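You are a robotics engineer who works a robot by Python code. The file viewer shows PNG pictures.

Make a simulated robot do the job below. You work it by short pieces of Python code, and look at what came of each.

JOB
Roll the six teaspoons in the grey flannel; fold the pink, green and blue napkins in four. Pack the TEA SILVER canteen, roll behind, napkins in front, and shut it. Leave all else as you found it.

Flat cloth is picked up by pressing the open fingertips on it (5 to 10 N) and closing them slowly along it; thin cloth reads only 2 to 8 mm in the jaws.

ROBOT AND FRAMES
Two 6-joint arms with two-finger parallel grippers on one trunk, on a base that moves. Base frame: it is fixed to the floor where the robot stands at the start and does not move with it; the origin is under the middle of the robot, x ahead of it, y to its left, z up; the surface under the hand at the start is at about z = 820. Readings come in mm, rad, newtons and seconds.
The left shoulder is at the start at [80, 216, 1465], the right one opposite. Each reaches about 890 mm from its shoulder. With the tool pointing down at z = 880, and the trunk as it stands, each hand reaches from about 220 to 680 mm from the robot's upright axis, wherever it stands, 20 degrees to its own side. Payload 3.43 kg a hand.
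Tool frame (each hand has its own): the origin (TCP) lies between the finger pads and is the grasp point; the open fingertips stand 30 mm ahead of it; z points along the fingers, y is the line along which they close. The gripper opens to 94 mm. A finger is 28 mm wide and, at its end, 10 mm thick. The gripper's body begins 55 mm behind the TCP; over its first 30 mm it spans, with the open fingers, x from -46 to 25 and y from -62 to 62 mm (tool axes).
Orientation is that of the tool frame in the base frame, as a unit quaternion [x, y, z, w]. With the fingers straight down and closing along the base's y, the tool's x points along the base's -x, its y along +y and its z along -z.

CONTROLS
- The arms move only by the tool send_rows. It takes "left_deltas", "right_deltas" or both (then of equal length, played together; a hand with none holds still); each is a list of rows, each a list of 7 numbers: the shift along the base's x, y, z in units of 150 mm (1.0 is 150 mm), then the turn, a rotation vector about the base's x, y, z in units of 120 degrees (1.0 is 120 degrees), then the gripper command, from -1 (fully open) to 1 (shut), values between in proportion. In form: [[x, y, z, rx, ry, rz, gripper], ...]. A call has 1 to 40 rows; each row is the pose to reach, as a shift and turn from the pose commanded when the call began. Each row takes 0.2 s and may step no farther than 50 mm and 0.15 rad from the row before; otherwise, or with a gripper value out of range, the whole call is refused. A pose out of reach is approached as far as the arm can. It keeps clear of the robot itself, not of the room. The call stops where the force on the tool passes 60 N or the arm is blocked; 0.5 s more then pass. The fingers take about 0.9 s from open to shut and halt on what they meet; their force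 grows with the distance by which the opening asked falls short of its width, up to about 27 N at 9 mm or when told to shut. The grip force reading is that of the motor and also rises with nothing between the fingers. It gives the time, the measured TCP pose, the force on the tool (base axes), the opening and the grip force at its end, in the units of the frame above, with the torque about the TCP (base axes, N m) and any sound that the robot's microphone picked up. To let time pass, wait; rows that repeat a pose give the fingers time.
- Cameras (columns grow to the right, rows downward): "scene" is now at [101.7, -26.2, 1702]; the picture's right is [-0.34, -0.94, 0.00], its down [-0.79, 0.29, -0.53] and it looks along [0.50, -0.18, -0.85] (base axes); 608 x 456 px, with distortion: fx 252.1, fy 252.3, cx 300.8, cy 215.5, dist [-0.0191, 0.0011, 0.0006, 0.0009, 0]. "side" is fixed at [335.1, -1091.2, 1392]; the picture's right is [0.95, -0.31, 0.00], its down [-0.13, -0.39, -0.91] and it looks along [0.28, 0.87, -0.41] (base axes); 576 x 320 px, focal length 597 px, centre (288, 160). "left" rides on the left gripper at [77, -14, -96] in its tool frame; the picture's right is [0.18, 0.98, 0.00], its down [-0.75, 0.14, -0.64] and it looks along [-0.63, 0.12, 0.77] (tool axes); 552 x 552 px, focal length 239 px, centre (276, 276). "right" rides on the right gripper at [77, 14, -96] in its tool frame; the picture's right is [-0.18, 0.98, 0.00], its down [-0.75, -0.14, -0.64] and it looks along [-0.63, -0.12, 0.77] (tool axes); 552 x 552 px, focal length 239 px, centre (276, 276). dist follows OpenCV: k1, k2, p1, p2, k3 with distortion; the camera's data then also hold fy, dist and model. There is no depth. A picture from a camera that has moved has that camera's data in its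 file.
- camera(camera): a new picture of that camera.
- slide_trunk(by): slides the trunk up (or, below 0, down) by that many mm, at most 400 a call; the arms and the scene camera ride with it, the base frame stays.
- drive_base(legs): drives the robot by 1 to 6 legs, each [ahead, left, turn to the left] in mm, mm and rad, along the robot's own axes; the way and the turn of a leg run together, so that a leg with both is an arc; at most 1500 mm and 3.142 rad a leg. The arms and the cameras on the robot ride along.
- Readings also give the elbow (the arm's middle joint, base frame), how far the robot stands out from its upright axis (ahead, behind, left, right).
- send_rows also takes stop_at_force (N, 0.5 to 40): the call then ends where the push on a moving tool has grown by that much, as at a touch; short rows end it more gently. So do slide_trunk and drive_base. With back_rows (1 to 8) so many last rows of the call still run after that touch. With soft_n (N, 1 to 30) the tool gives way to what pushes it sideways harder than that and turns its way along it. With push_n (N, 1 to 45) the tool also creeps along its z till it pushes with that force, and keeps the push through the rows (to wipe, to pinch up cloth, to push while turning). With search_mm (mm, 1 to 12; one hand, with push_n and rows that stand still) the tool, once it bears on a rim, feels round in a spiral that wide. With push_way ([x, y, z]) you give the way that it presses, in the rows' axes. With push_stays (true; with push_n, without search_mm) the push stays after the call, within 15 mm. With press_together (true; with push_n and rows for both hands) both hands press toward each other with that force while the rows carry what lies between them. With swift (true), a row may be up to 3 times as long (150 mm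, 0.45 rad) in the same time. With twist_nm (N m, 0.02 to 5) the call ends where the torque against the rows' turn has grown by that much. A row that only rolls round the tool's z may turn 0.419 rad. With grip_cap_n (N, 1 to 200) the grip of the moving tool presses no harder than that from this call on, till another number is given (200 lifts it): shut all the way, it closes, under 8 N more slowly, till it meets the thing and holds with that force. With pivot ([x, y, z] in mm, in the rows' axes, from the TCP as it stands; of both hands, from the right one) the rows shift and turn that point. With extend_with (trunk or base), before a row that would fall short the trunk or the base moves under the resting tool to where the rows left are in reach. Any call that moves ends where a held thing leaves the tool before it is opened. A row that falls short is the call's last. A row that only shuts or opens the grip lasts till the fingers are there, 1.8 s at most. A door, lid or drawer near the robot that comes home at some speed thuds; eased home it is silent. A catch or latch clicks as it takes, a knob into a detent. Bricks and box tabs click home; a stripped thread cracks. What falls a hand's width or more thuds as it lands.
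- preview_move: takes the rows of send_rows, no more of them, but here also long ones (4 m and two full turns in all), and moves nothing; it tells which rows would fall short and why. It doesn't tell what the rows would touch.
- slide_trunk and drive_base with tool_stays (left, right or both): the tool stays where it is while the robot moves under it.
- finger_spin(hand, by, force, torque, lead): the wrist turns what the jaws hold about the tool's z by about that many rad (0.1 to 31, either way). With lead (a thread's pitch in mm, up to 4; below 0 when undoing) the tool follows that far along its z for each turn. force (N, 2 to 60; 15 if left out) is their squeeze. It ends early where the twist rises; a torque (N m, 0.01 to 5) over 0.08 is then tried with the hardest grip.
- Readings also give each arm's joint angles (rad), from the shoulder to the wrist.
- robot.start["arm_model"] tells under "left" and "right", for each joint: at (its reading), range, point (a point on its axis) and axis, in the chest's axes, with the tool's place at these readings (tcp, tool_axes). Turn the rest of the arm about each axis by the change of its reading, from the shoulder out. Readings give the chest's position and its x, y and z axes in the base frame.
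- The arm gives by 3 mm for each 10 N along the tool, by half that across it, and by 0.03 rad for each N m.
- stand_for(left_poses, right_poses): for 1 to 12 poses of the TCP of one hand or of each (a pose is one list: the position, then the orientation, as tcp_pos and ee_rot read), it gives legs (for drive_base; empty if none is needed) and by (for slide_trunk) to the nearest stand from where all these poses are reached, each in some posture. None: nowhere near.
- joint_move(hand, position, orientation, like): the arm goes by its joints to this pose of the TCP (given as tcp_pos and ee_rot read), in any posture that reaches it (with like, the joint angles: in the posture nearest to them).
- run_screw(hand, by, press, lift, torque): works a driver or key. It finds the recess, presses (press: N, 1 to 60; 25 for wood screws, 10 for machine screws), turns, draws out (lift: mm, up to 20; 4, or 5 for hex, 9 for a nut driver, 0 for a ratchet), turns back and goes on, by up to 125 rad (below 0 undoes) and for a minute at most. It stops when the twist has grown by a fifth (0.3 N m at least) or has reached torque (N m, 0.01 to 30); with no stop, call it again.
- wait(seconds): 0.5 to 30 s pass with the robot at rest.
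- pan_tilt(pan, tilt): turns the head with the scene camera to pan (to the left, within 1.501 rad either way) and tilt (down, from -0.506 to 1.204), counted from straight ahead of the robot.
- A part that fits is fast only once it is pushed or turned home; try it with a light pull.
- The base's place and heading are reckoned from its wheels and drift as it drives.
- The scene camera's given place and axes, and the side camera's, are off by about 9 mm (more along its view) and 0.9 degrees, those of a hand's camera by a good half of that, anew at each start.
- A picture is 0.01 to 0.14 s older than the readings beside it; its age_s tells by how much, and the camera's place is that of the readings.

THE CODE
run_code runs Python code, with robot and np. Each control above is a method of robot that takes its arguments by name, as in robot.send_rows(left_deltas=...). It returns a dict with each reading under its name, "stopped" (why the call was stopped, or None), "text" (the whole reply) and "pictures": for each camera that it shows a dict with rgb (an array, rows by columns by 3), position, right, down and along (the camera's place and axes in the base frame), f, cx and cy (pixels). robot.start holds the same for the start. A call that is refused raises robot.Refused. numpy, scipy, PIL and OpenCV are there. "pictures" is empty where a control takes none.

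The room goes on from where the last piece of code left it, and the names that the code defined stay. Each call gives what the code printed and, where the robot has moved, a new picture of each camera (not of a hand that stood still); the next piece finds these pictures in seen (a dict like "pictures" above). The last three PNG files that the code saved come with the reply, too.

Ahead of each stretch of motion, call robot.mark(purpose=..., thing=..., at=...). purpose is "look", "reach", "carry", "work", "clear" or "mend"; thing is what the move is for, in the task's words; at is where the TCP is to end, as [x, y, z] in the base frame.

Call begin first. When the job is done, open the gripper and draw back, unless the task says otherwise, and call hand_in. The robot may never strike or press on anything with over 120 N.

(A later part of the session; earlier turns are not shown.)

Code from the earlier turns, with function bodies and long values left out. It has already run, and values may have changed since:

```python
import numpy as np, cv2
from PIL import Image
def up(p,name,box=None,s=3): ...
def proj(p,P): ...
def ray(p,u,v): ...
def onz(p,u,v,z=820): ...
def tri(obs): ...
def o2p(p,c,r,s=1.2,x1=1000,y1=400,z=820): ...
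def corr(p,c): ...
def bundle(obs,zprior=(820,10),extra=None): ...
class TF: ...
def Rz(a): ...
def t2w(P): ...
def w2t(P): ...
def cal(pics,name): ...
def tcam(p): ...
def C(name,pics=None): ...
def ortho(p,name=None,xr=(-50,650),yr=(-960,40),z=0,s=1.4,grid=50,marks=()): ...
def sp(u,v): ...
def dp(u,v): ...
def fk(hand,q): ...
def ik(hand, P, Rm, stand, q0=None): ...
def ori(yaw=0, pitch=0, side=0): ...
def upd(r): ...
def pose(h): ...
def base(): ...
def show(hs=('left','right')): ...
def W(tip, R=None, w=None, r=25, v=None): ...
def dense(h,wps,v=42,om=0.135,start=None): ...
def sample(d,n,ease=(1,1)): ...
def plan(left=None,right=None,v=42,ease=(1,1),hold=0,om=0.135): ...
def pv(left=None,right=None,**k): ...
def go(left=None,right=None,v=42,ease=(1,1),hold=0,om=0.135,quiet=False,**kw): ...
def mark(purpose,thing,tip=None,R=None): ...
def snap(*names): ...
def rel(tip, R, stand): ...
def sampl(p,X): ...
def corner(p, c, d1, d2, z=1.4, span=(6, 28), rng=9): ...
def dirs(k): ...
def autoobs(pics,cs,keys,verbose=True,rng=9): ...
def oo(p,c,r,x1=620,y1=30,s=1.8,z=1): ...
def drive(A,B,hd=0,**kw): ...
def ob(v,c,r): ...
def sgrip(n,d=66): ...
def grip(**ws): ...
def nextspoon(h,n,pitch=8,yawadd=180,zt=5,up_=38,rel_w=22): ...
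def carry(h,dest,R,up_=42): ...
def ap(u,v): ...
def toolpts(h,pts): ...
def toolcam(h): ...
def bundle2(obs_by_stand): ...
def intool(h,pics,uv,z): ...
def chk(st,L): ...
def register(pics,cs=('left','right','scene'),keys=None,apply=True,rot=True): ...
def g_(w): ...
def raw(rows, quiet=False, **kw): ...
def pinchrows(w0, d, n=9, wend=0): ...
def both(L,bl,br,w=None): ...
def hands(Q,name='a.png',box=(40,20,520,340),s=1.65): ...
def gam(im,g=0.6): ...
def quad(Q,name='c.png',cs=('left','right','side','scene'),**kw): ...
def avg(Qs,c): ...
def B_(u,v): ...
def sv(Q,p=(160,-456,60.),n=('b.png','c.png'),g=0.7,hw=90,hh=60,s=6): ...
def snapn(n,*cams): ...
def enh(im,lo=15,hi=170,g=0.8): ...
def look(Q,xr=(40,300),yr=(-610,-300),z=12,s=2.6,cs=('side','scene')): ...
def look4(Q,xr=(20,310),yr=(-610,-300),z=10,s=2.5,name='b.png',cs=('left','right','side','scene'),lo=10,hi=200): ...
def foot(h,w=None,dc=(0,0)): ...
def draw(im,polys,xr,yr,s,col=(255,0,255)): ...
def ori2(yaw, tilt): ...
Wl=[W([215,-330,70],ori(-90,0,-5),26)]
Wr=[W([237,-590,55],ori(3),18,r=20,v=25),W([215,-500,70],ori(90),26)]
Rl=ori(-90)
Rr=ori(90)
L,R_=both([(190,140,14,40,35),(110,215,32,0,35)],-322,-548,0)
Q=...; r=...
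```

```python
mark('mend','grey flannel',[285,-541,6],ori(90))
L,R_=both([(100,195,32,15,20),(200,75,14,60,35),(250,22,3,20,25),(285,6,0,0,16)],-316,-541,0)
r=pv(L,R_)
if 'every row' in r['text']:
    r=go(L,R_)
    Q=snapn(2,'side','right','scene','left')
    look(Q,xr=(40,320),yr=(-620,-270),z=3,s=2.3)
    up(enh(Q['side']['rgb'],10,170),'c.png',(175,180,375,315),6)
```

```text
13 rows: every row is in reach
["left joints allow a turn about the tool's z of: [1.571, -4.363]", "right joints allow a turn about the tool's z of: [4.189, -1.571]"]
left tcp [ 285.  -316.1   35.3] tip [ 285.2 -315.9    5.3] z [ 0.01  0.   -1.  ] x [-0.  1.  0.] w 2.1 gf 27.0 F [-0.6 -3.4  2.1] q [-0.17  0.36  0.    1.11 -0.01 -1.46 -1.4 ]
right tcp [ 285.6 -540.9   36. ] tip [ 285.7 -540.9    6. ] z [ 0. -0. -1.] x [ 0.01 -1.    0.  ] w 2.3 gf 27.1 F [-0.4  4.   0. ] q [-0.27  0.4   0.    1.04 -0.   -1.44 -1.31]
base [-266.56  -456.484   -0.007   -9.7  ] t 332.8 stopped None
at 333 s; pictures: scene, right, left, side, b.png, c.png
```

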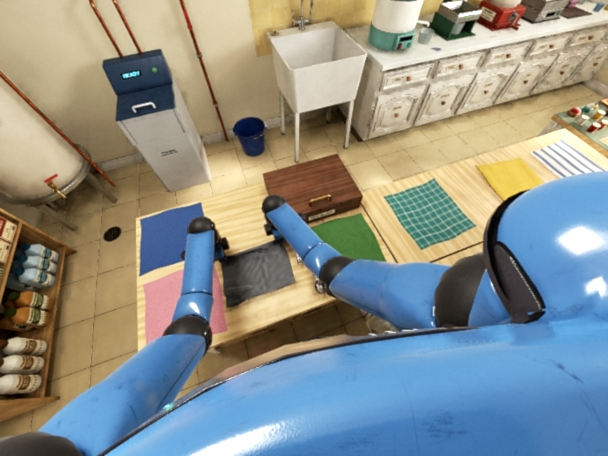

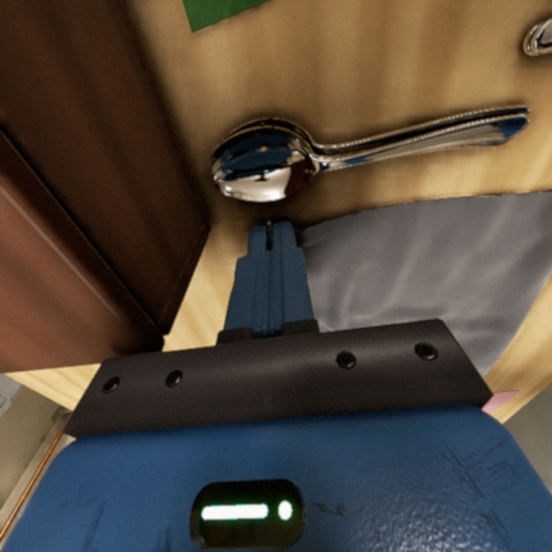

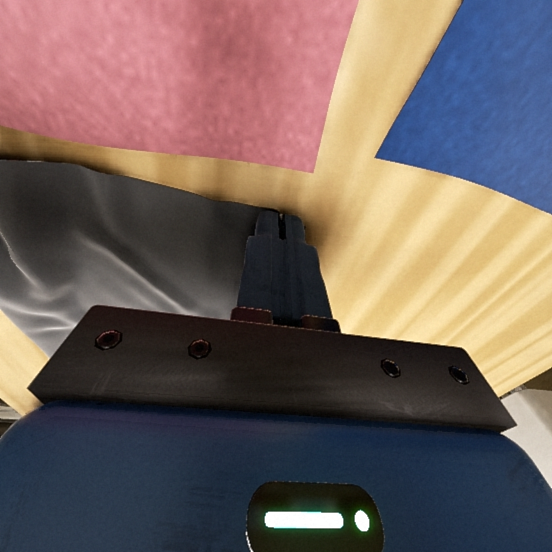

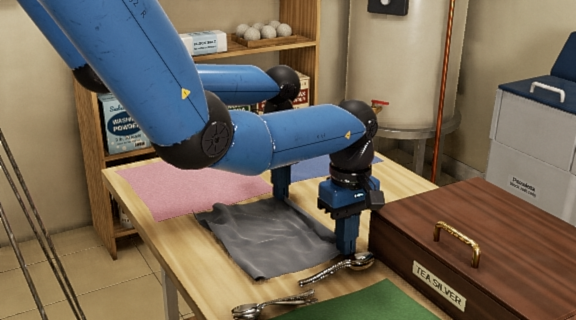

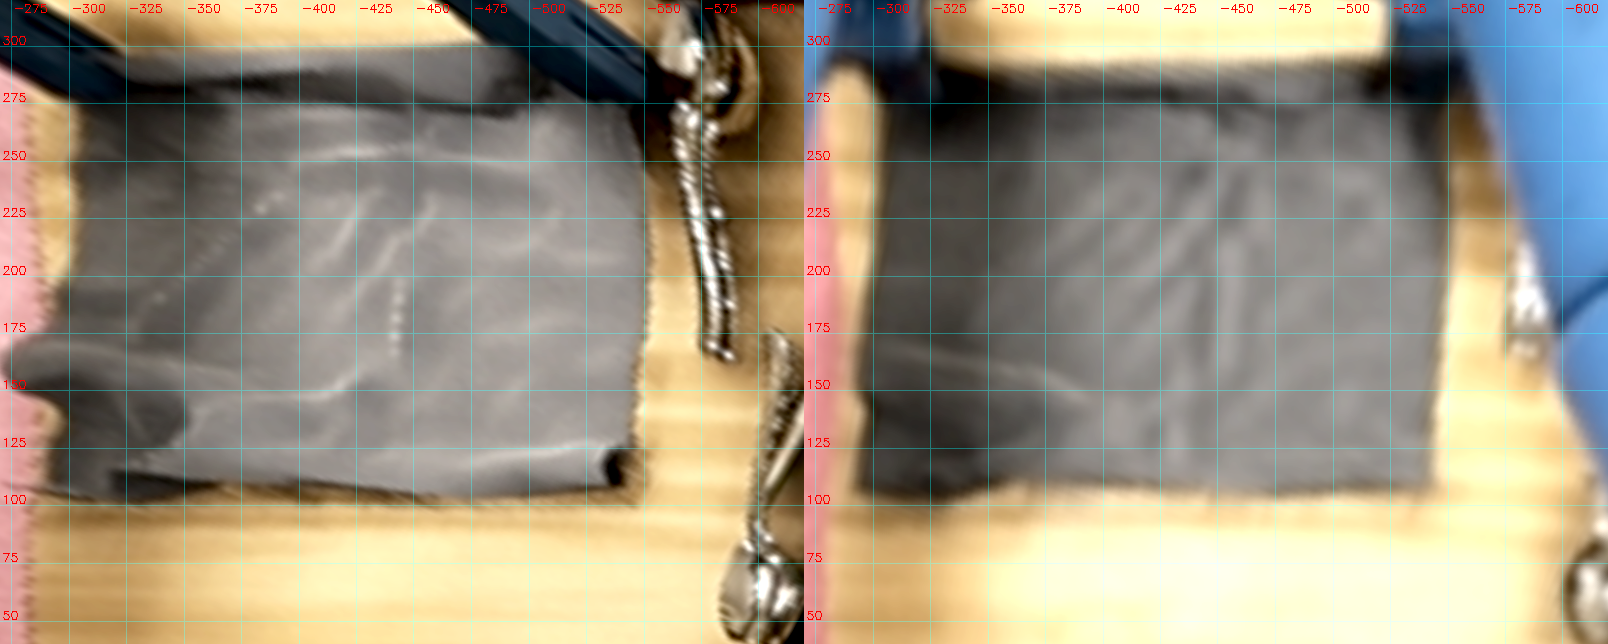

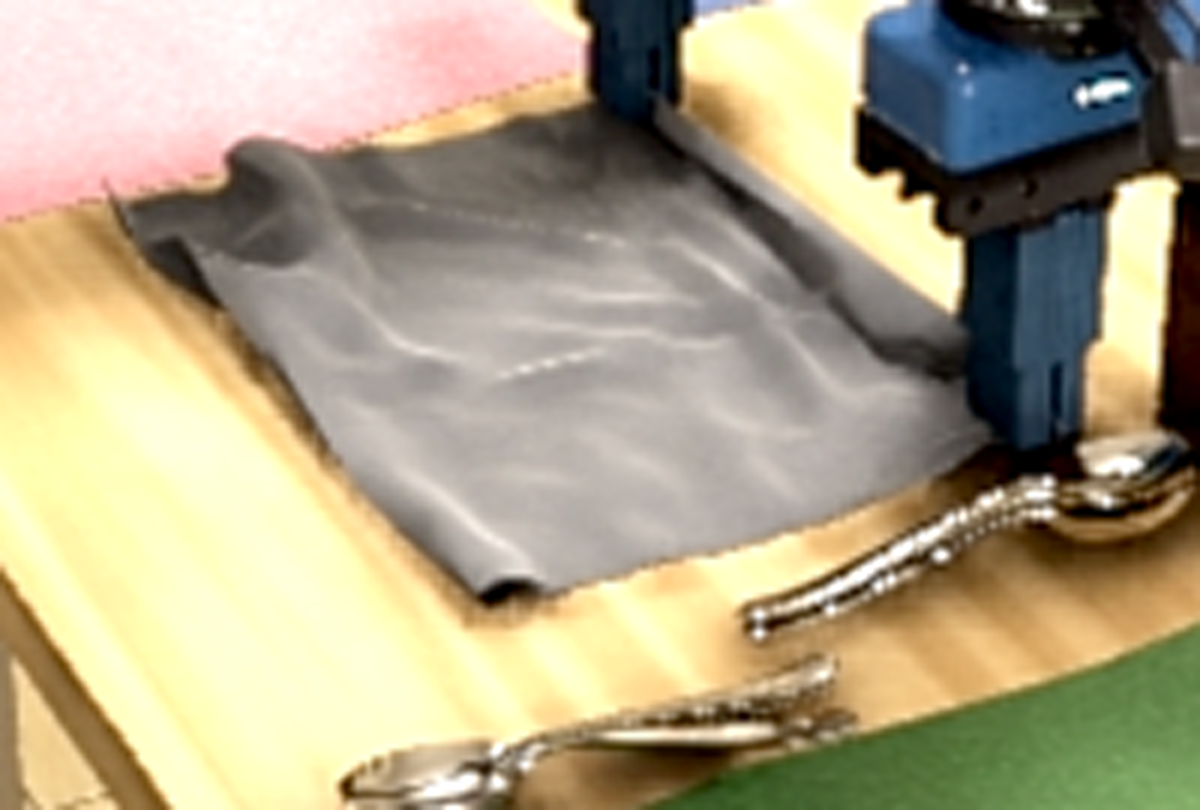

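```python
mark('mend','grey flannel',[76,-543,5],ori(90))
L,R_=both([(255,120,10,60,40),(298,226,16,0,35)],-316,-541,0)
r=pv(L,R_)
if 'every row' in r['text']:
    r=go(L,R_)
    Q=snapn(1,'side','scene')
    up(enh(Q['side']['rgb'],10,170),'c.png',(190,70,400,300),4.5)
    L,R_=both([(262,204,16,25,22),(95,28,3,25,30),(76,5,0,0,14)],-320,-545,0)
    r=pv(L,R_)
```

```text
8 rows: every row is in reach
["left joints allow a turn about the tool's z of: [1.571, -4.363]", "right joints allow a turn about the tool's z of: [4.189, -1.571]"]
left tcp [ 289.8 -316.   255. ] tip [ 297.8 -316.   226.1] z [ 0.27 -0.   -0.96] x [-0.  1. -0.] w 2.1 gf 27.0 F [ 0.1 -4.4  0.3] q [-0.18  0.31  0.    1.87 -0.05 -1.92 -1.41]
right tcp [ 288.4 -541.   254.4] tip [ 296.7 -541.   225.6] z [ 0.28  0.   -0.96] x [-0. -1. -0.] w 2.3 gf 26.9 F [ 1.6  1.5 -0.8] q [-0.3   0.33  0.    1.83 -0.08 -1.9  -1.31]
base [-266.56  -456.484   -0.007   -9.7  ] t 334.9 stopped None
14 rows: every row is in reach
at 336 s; pictures: scene, right, left, side, c.png
```

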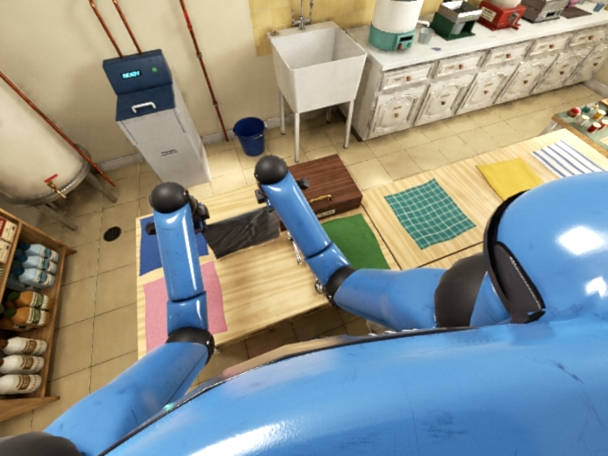

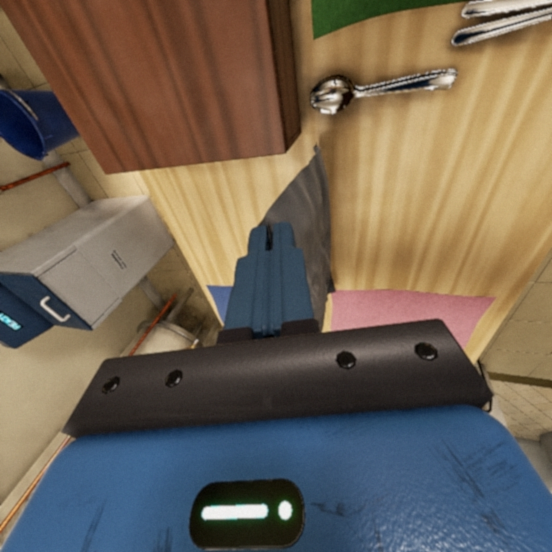

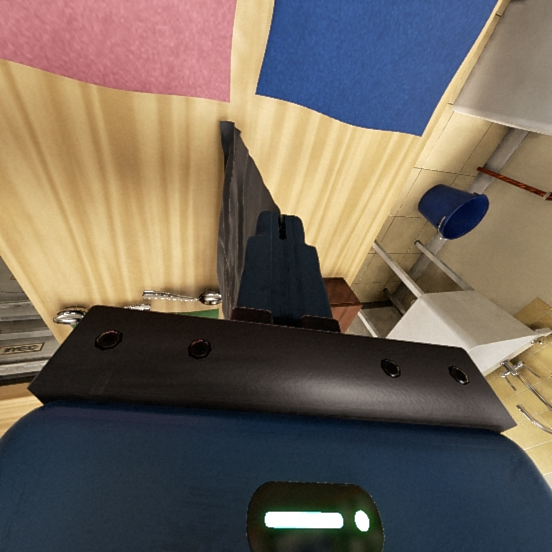

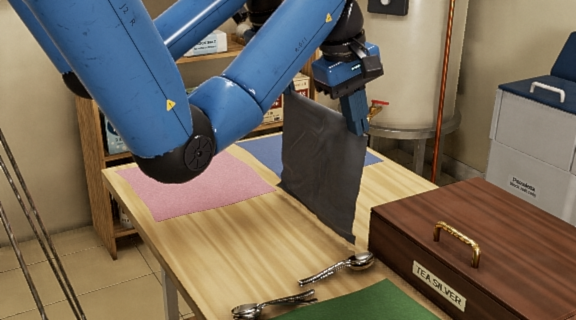

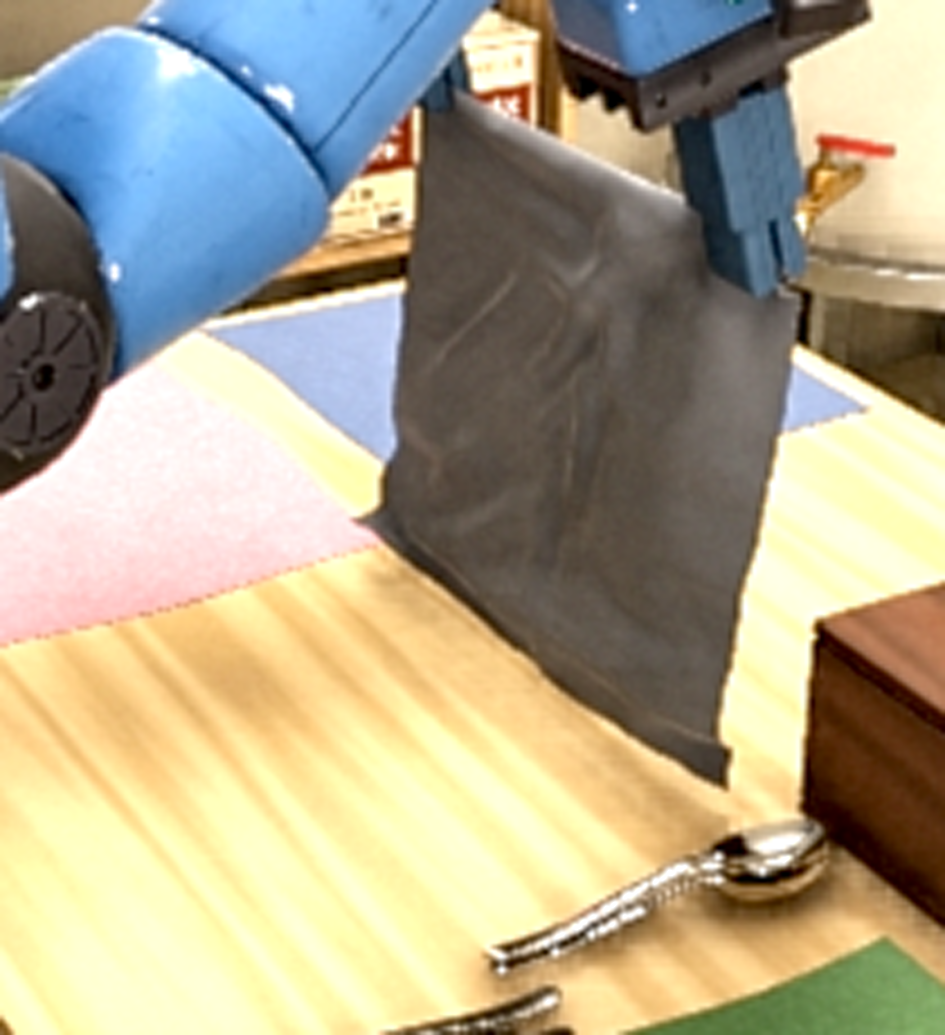

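```python
L,R_=both([(245,198,16,25,22),(95,30,3,25,30),(76,5,0,0,14)],-320,-545,0)
r=go(L,R_)
Q=snapn(2,'side','right','scene','left')
look(Q,xr=(20,320),yr=(-620,-270),z=3,s=2.3)
up(enh(Q['side']['rgb'],10,170),'c.png',(165,180,375,315),6)
hands(Q)
```

```text
["left joints allow a turn about the tool's z of: [1.745, -4.189]", "right joints allow a turn about the tool's z of: [4.014, -1.745]"]
left tcp [  76.5 -319.8   35.8] tip [  76.7 -319.8    5.8] z [ 0.01  0.   -1.  ] x [0. 1. 0.] w 2.1 gf 27.2 F [ 0.7 -3.4  1.4] q [-0.3  -0.22  0.    1.81 -0.   -1.58 -1.26]
right tcp [  77.1 -545.4   35.8] tip [  77.2 -545.3    5.8] z [ 0.  0. -1.] x [ 0. -1. -0.] w 2.3 gf 27.2 F [2.3 3.5 0.7] q [-0.44 -0.18  0.    1.77  0.   -1.59 -1.14]
base [-266.56  -456.484   -0.007   -9.7  ] t 340.9 stopped None
at 341 s; pictures: scene, right, left, side, b.png, c.png, a.png
```

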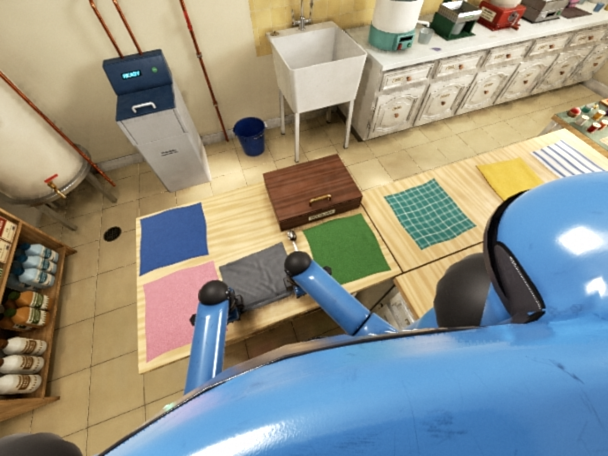

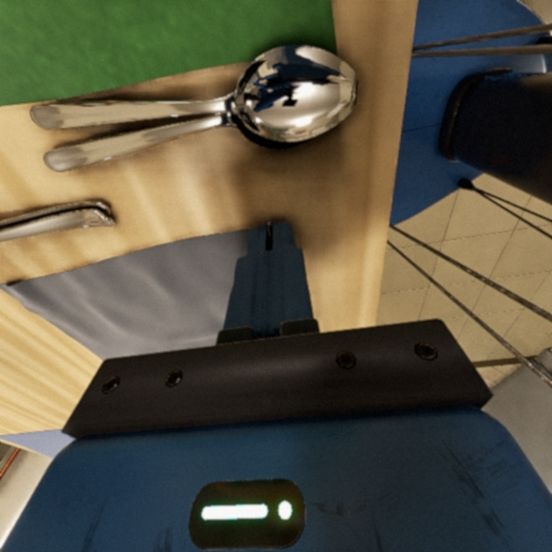

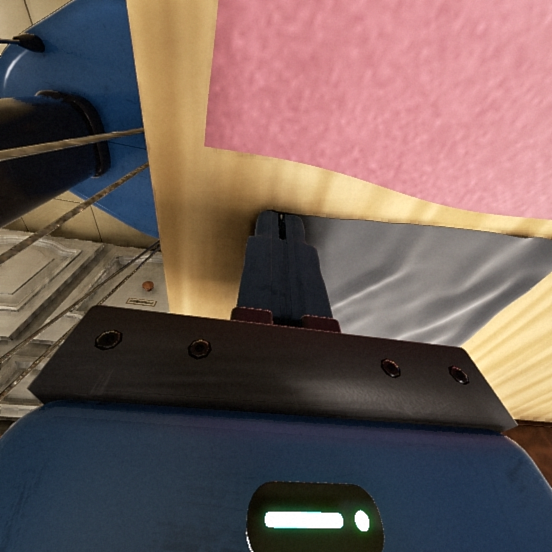

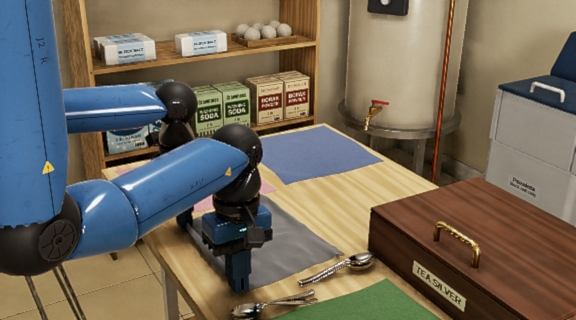

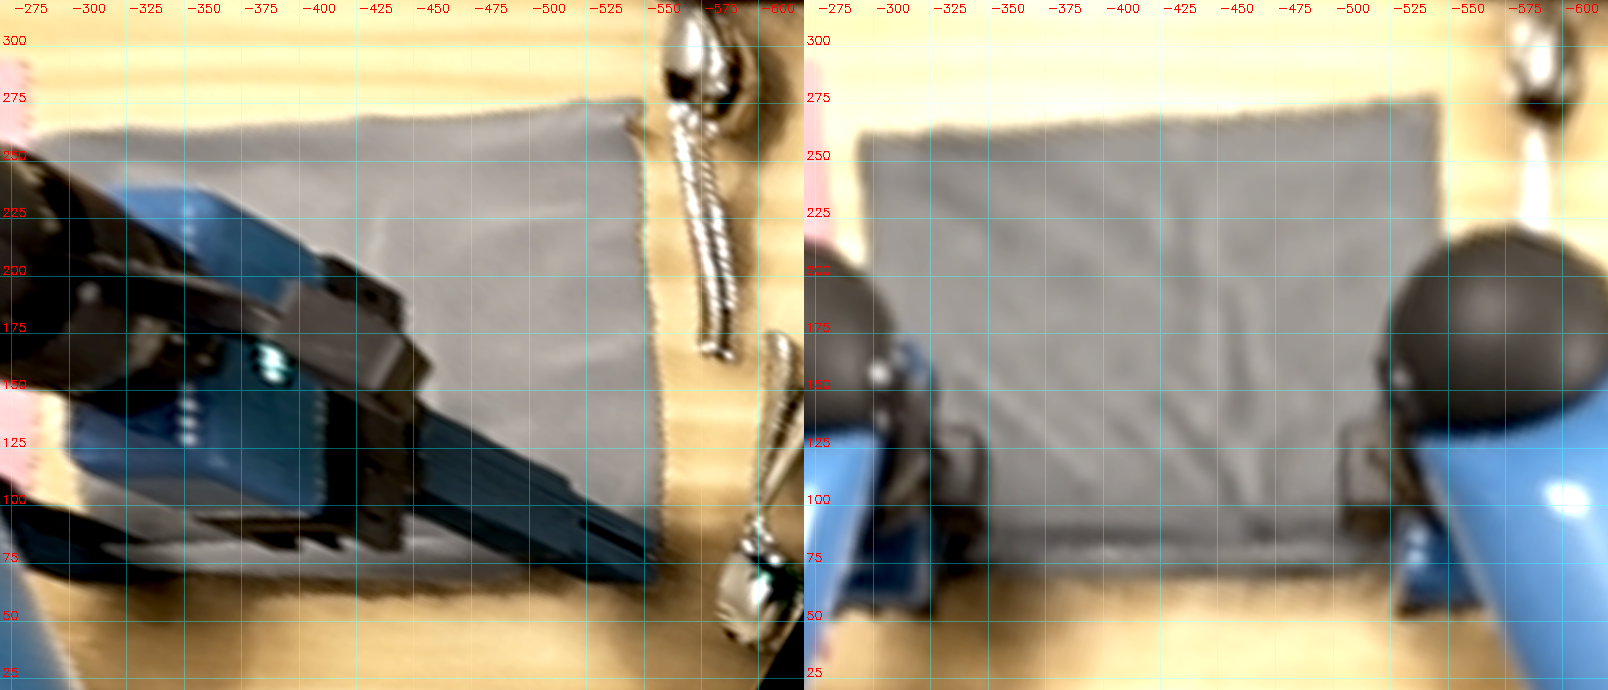

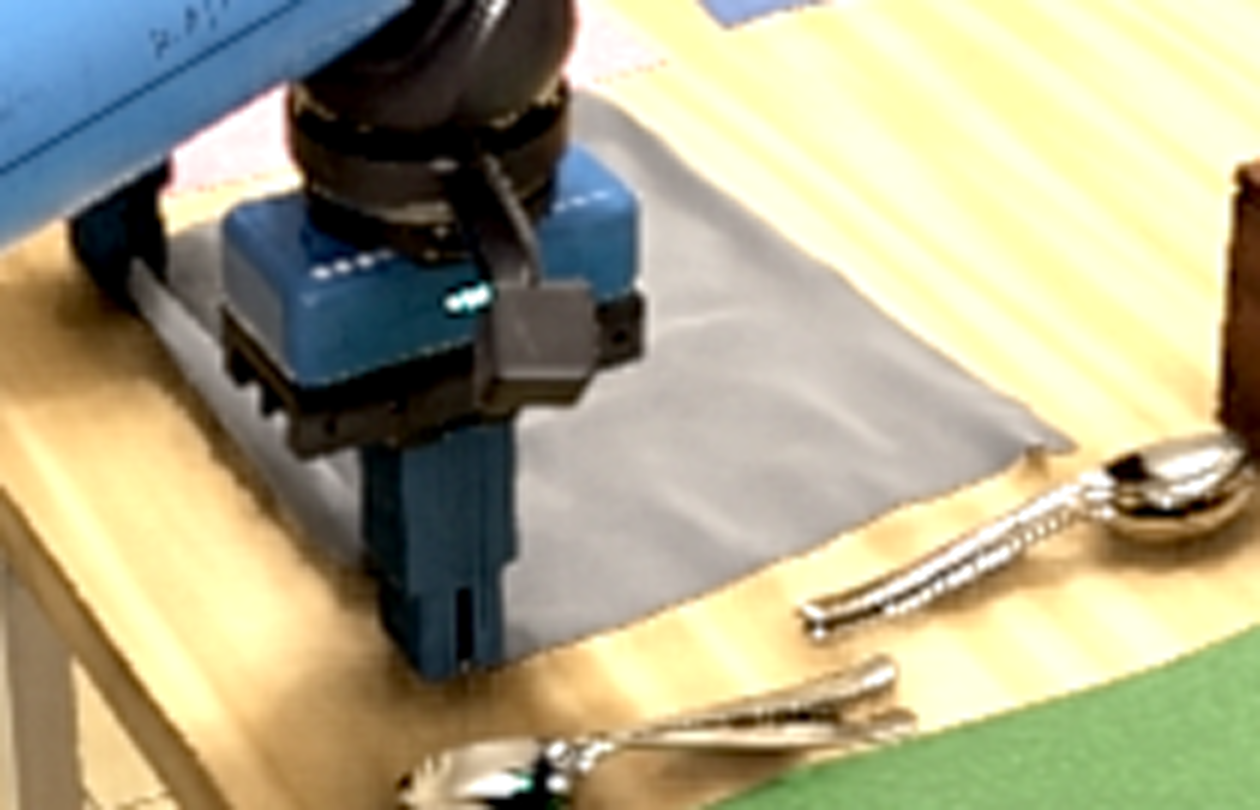

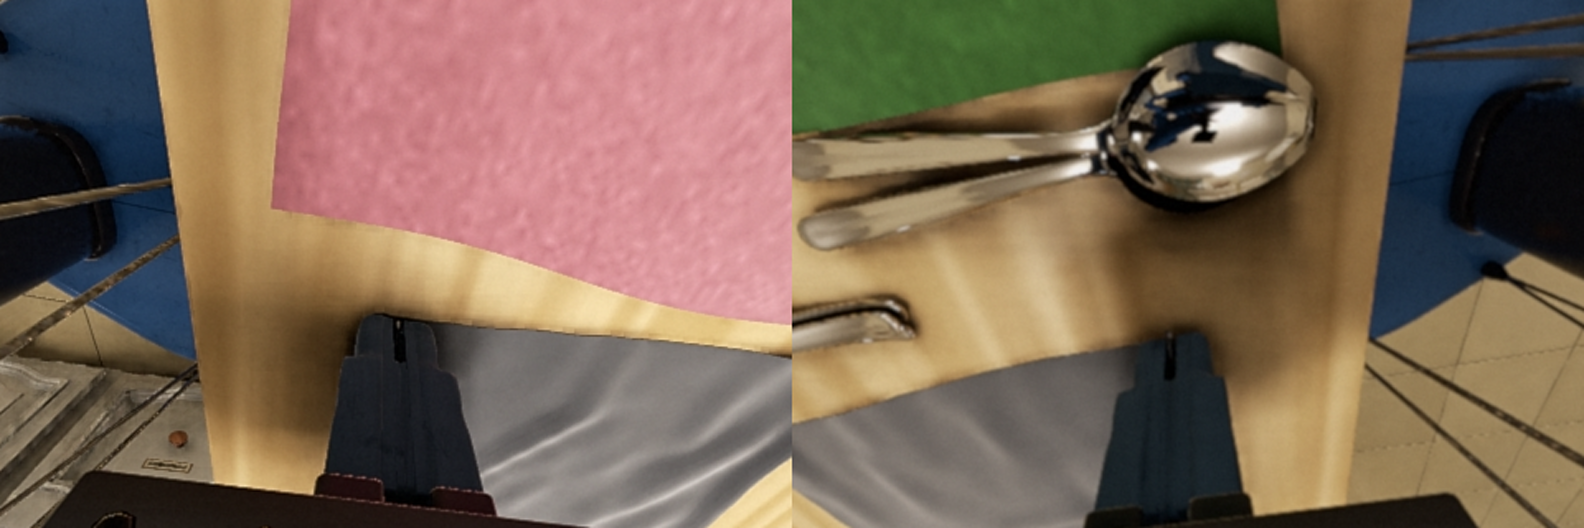

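```python
xr=(20,200);yr=(-660,-570);s=5
ims=[enh(ortho(C('right',Q),None,xr,yr,z,s,10),5,220) for z in(8,16,24)]+[enh(ortho(C('scene',Q),None,xr,yr,16,s,10),5,220)]
Image.fromarray(np.hstack(ims)).save('b.png')
```

```text
at 341 s; pictures: b.png
```

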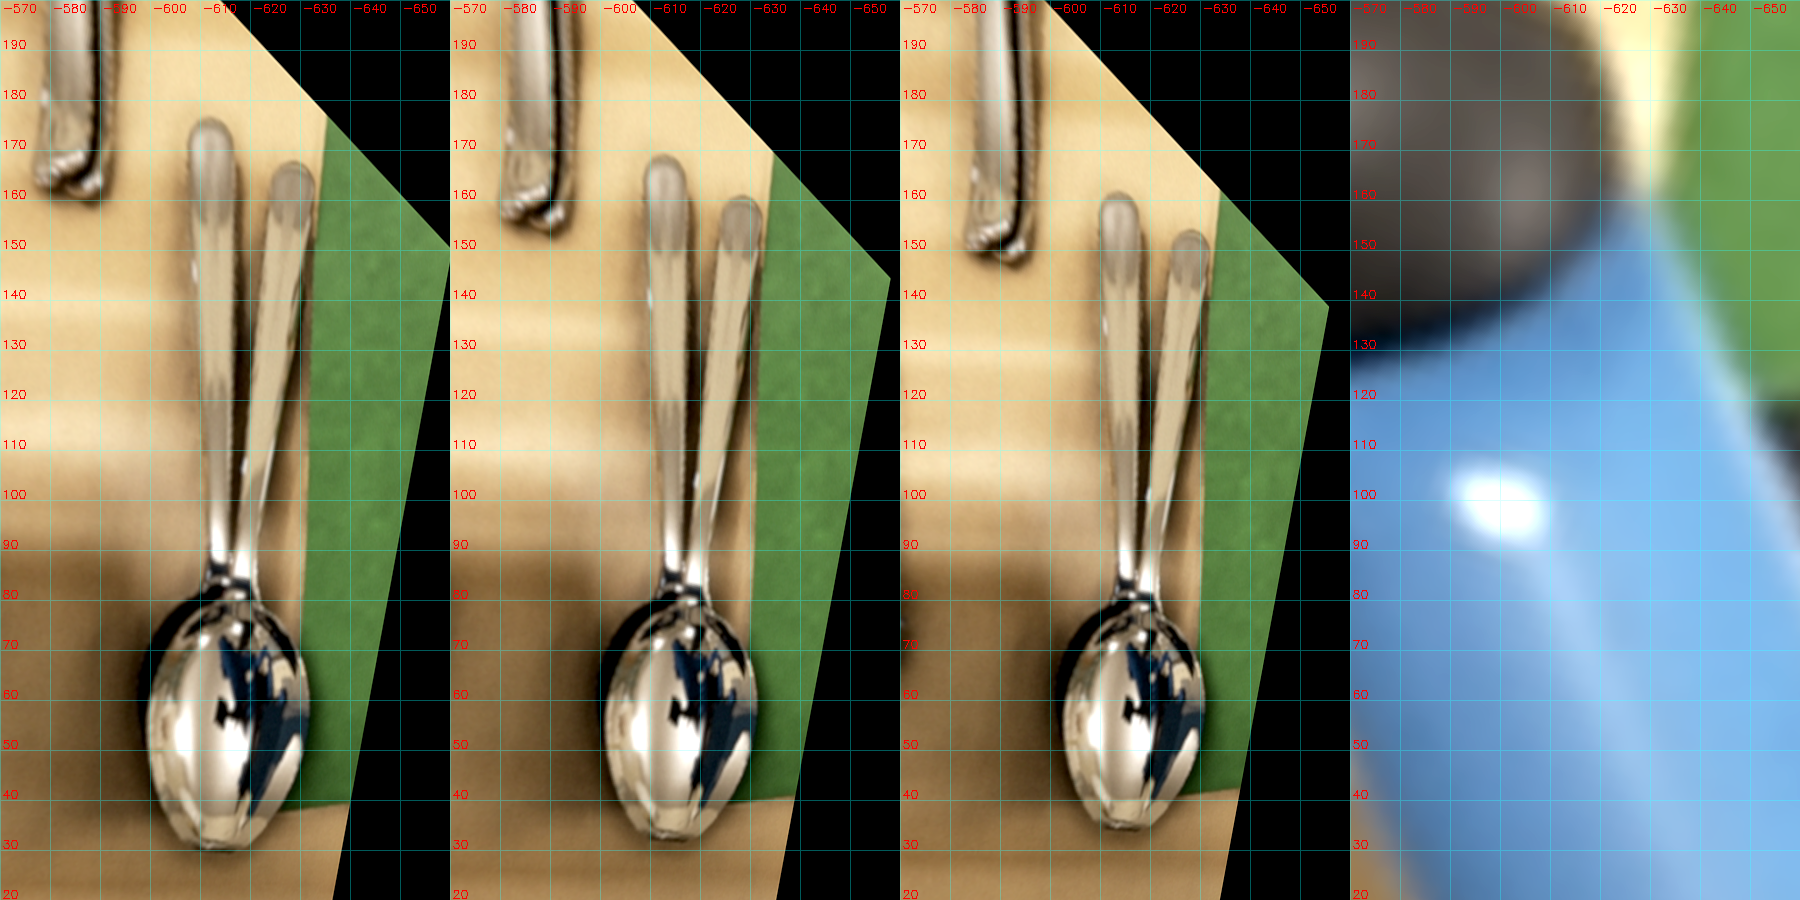

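```python
Rn=ori(-2)
r=grip(left=18,right=18)
mark('mend','teaspoons',[100,-617,4],Rn)
Wl=[W([76,-320,40],ori(-90),18,r=20),W([80,-285,65],ori(-90),26)]
Wr=[W([77,-546,45],ori(82),20,r=20,v=25),W([100,-617,50],Rn,22,r=18),W([100,-617,4.5],Rn,22,v=18)]
r=go(Wl,Wr,quiet=True)
r=grip(right=0)
Q=snapn(2,'side','right','scene','left')
look(Q,xr=(20,320),yr=(-620,-270),z=3,s=2.3)
up(enh(Q['side']['rgb'],10,190),'c.png',(165,180,375,320),6)
hands(Q)
```

```text
['left_mean force: [1.37, -2.0, 1.18]', 'right_mean force: [1.7, 1.97, 0.47]']
left tcp [  75.4 -319.3   34.5] tip [  75.7 -319.3    4.5] z [ 0.01  0.   -1.  ] x [0. 1. 0.] w 17.9 gf 0.1 F [ 0.8 -0.9  0.7] q [-0.3  -0.23  0.    1.81 -0.   -1.57 -1.26]
right tcp [  76.9 -546.3   34.5] tip [  76.8 -546.5    4.5] z [-0.   -0.01 -1.  ] x [ 0.   -1.    0.01] w 18.2 gf 0.1 F [2.1 0.1 0.4] q [-0.44 -0.18  0.    1.76 -0.01 -1.59 -1.13]
base [-266.56  -456.484   -0.007   -9.7  ] t 341.6 stopped None
["left joints allow a turn about the tool's z of: [1.571, -4.363]", "right joints allow a turn about the tool's z of: [2.793, -3.142]"]
['left_mean force: [-0.64, -0.17, -1.19]', 'right_mean force: [0.4, -0.14, 0.84]']
right tcp [ 100.2 -617.2   35.1] tip [ 100.4 -617.1    5.1] z [ 0.  0. -1.] x [-1.    0.04 -0.  ] w 5.5 gf 27.3 F [ 0.2 -0.4  0.7] q [-0.18 -0.18  0.    1.76  0.   -1.58  0.22]
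base [-266.56  -456.484   -0.007   -9.7  ] t 346.4 stopped None
at 346 s; pictures: scene, right, left, side, b.png, c.png, a.png
```

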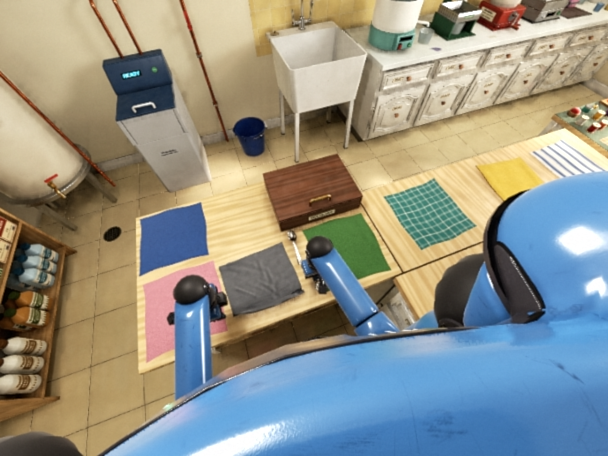

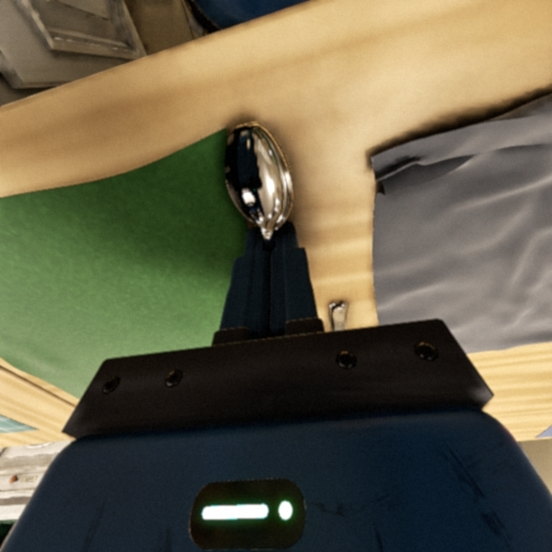

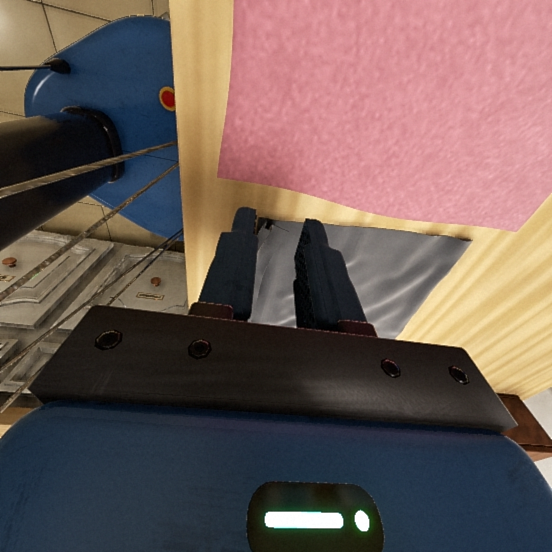

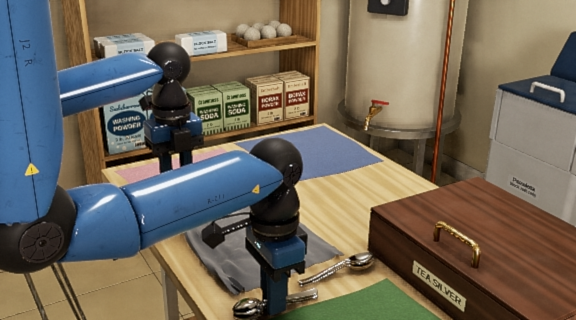

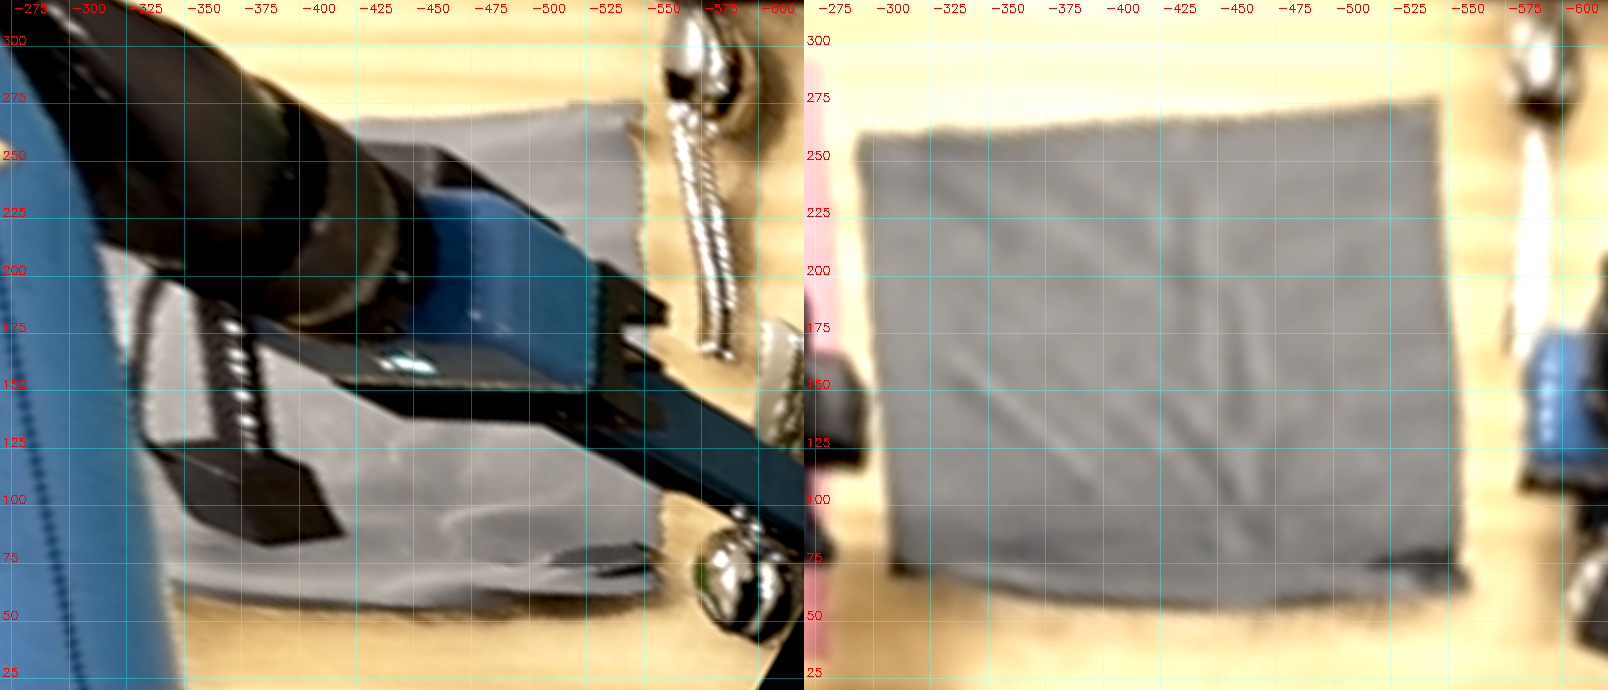

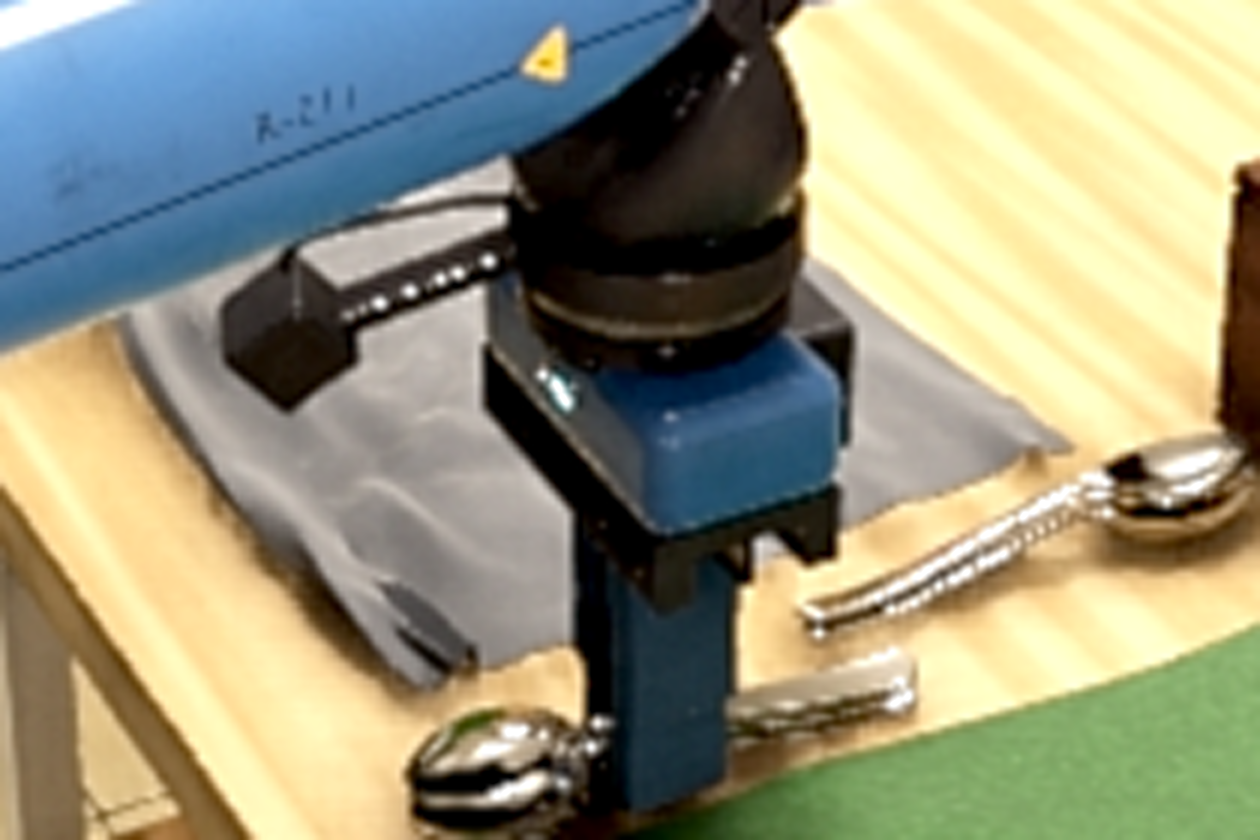

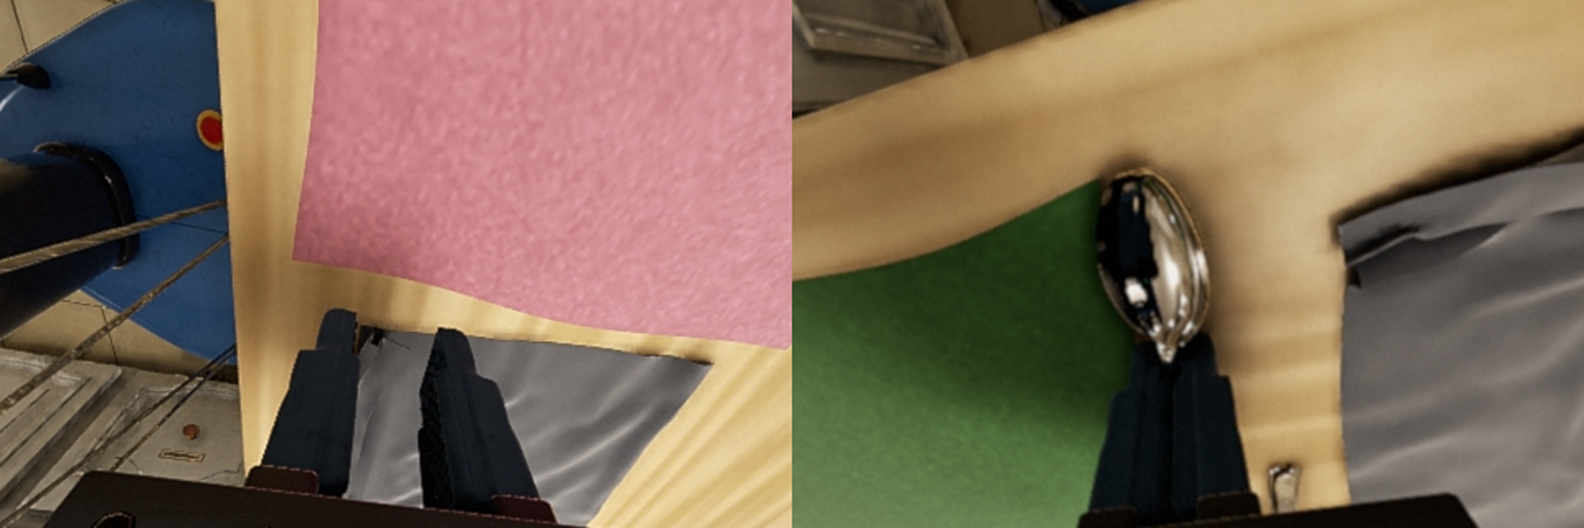

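```python
Rp=ori(85)
mark('mend','teaspoons',[149,-440,7],Rp)
r=go(None,[W([101,-615,36],ori(3),0,r=18,v=20),W([130,-520,45],ori(45),0,r=50),W([149,-440,30],ori(83),0,r=15),W([149,-440,7.2],Rp,0,v=12)],quiet=True)
r=grip(right=15)
Rn=ori(-3)
mark('mend','teaspoons',[240,-589,4],Rn)
r=go(None,[W([149,-440,50],ori(80),17,r=20,v=22),W([238,-589,52],Rn,22)])
Q=snapn(3,'side','right','scene','left')
xr=(150,320);yr=(-640,-540);s=5
ims=[draw(enh(ortho(C('right',Q),None,xr,yr,z,s,10),5,220).copy(),foot('right'),xr,yr,s) for z in(8,16,24)]
Image.fromarray(np.hstack(ims)).save('b.png')
up(enh(Q['side']['rgb'],10,190),'c.png',(175,180,390,320),6)
look4(Q,xr=(40,290),yr=(-570,-280),s=2.7,z=12,cs=('left','scene'),name='a.png')
```

```text
["right joints allow a turn about the tool's z of: [3.84, -2.094]"]
['left_mean force: [-0.62, -0.22, -1.22]', 'right_mean force: [0.19, 1.16, -0.15]']
right tcp [ 149.1 -439.4   37.1] tip [ 149.  -439.3    7.1] z [-0.  0. -1.] x [-0.08 -1.   -0.  ] w 15.3 gf 0.0 F [-0.3  0.5  0.8] q [-0.6   0.14  0.    1.42  0.   -1.56 -0.89]
base [-266.56  -456.484   -0.007   -9.7  ] t 350.5 stopped None
["right joints allow a turn about the tool's z of: [2.618, -3.142]"]
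right tcp [ 237.9 -589.3   82. ] tip [ 237.8 -589.3   52. ] z [-0.  0. -1.] x [-1.    0.06  0.  ] w 21.3 gf 0.1 F [-0.6 -0.3 -1. ] q [-0.19  0.21  0.    1.47  0.   -1.68  0.24]
base [-266.56  -456.484   -0.007   -9.7  ] t 353.9 stopped None
at 354 s; pictures: scene, right, side, b.png, c.png, a.png
```

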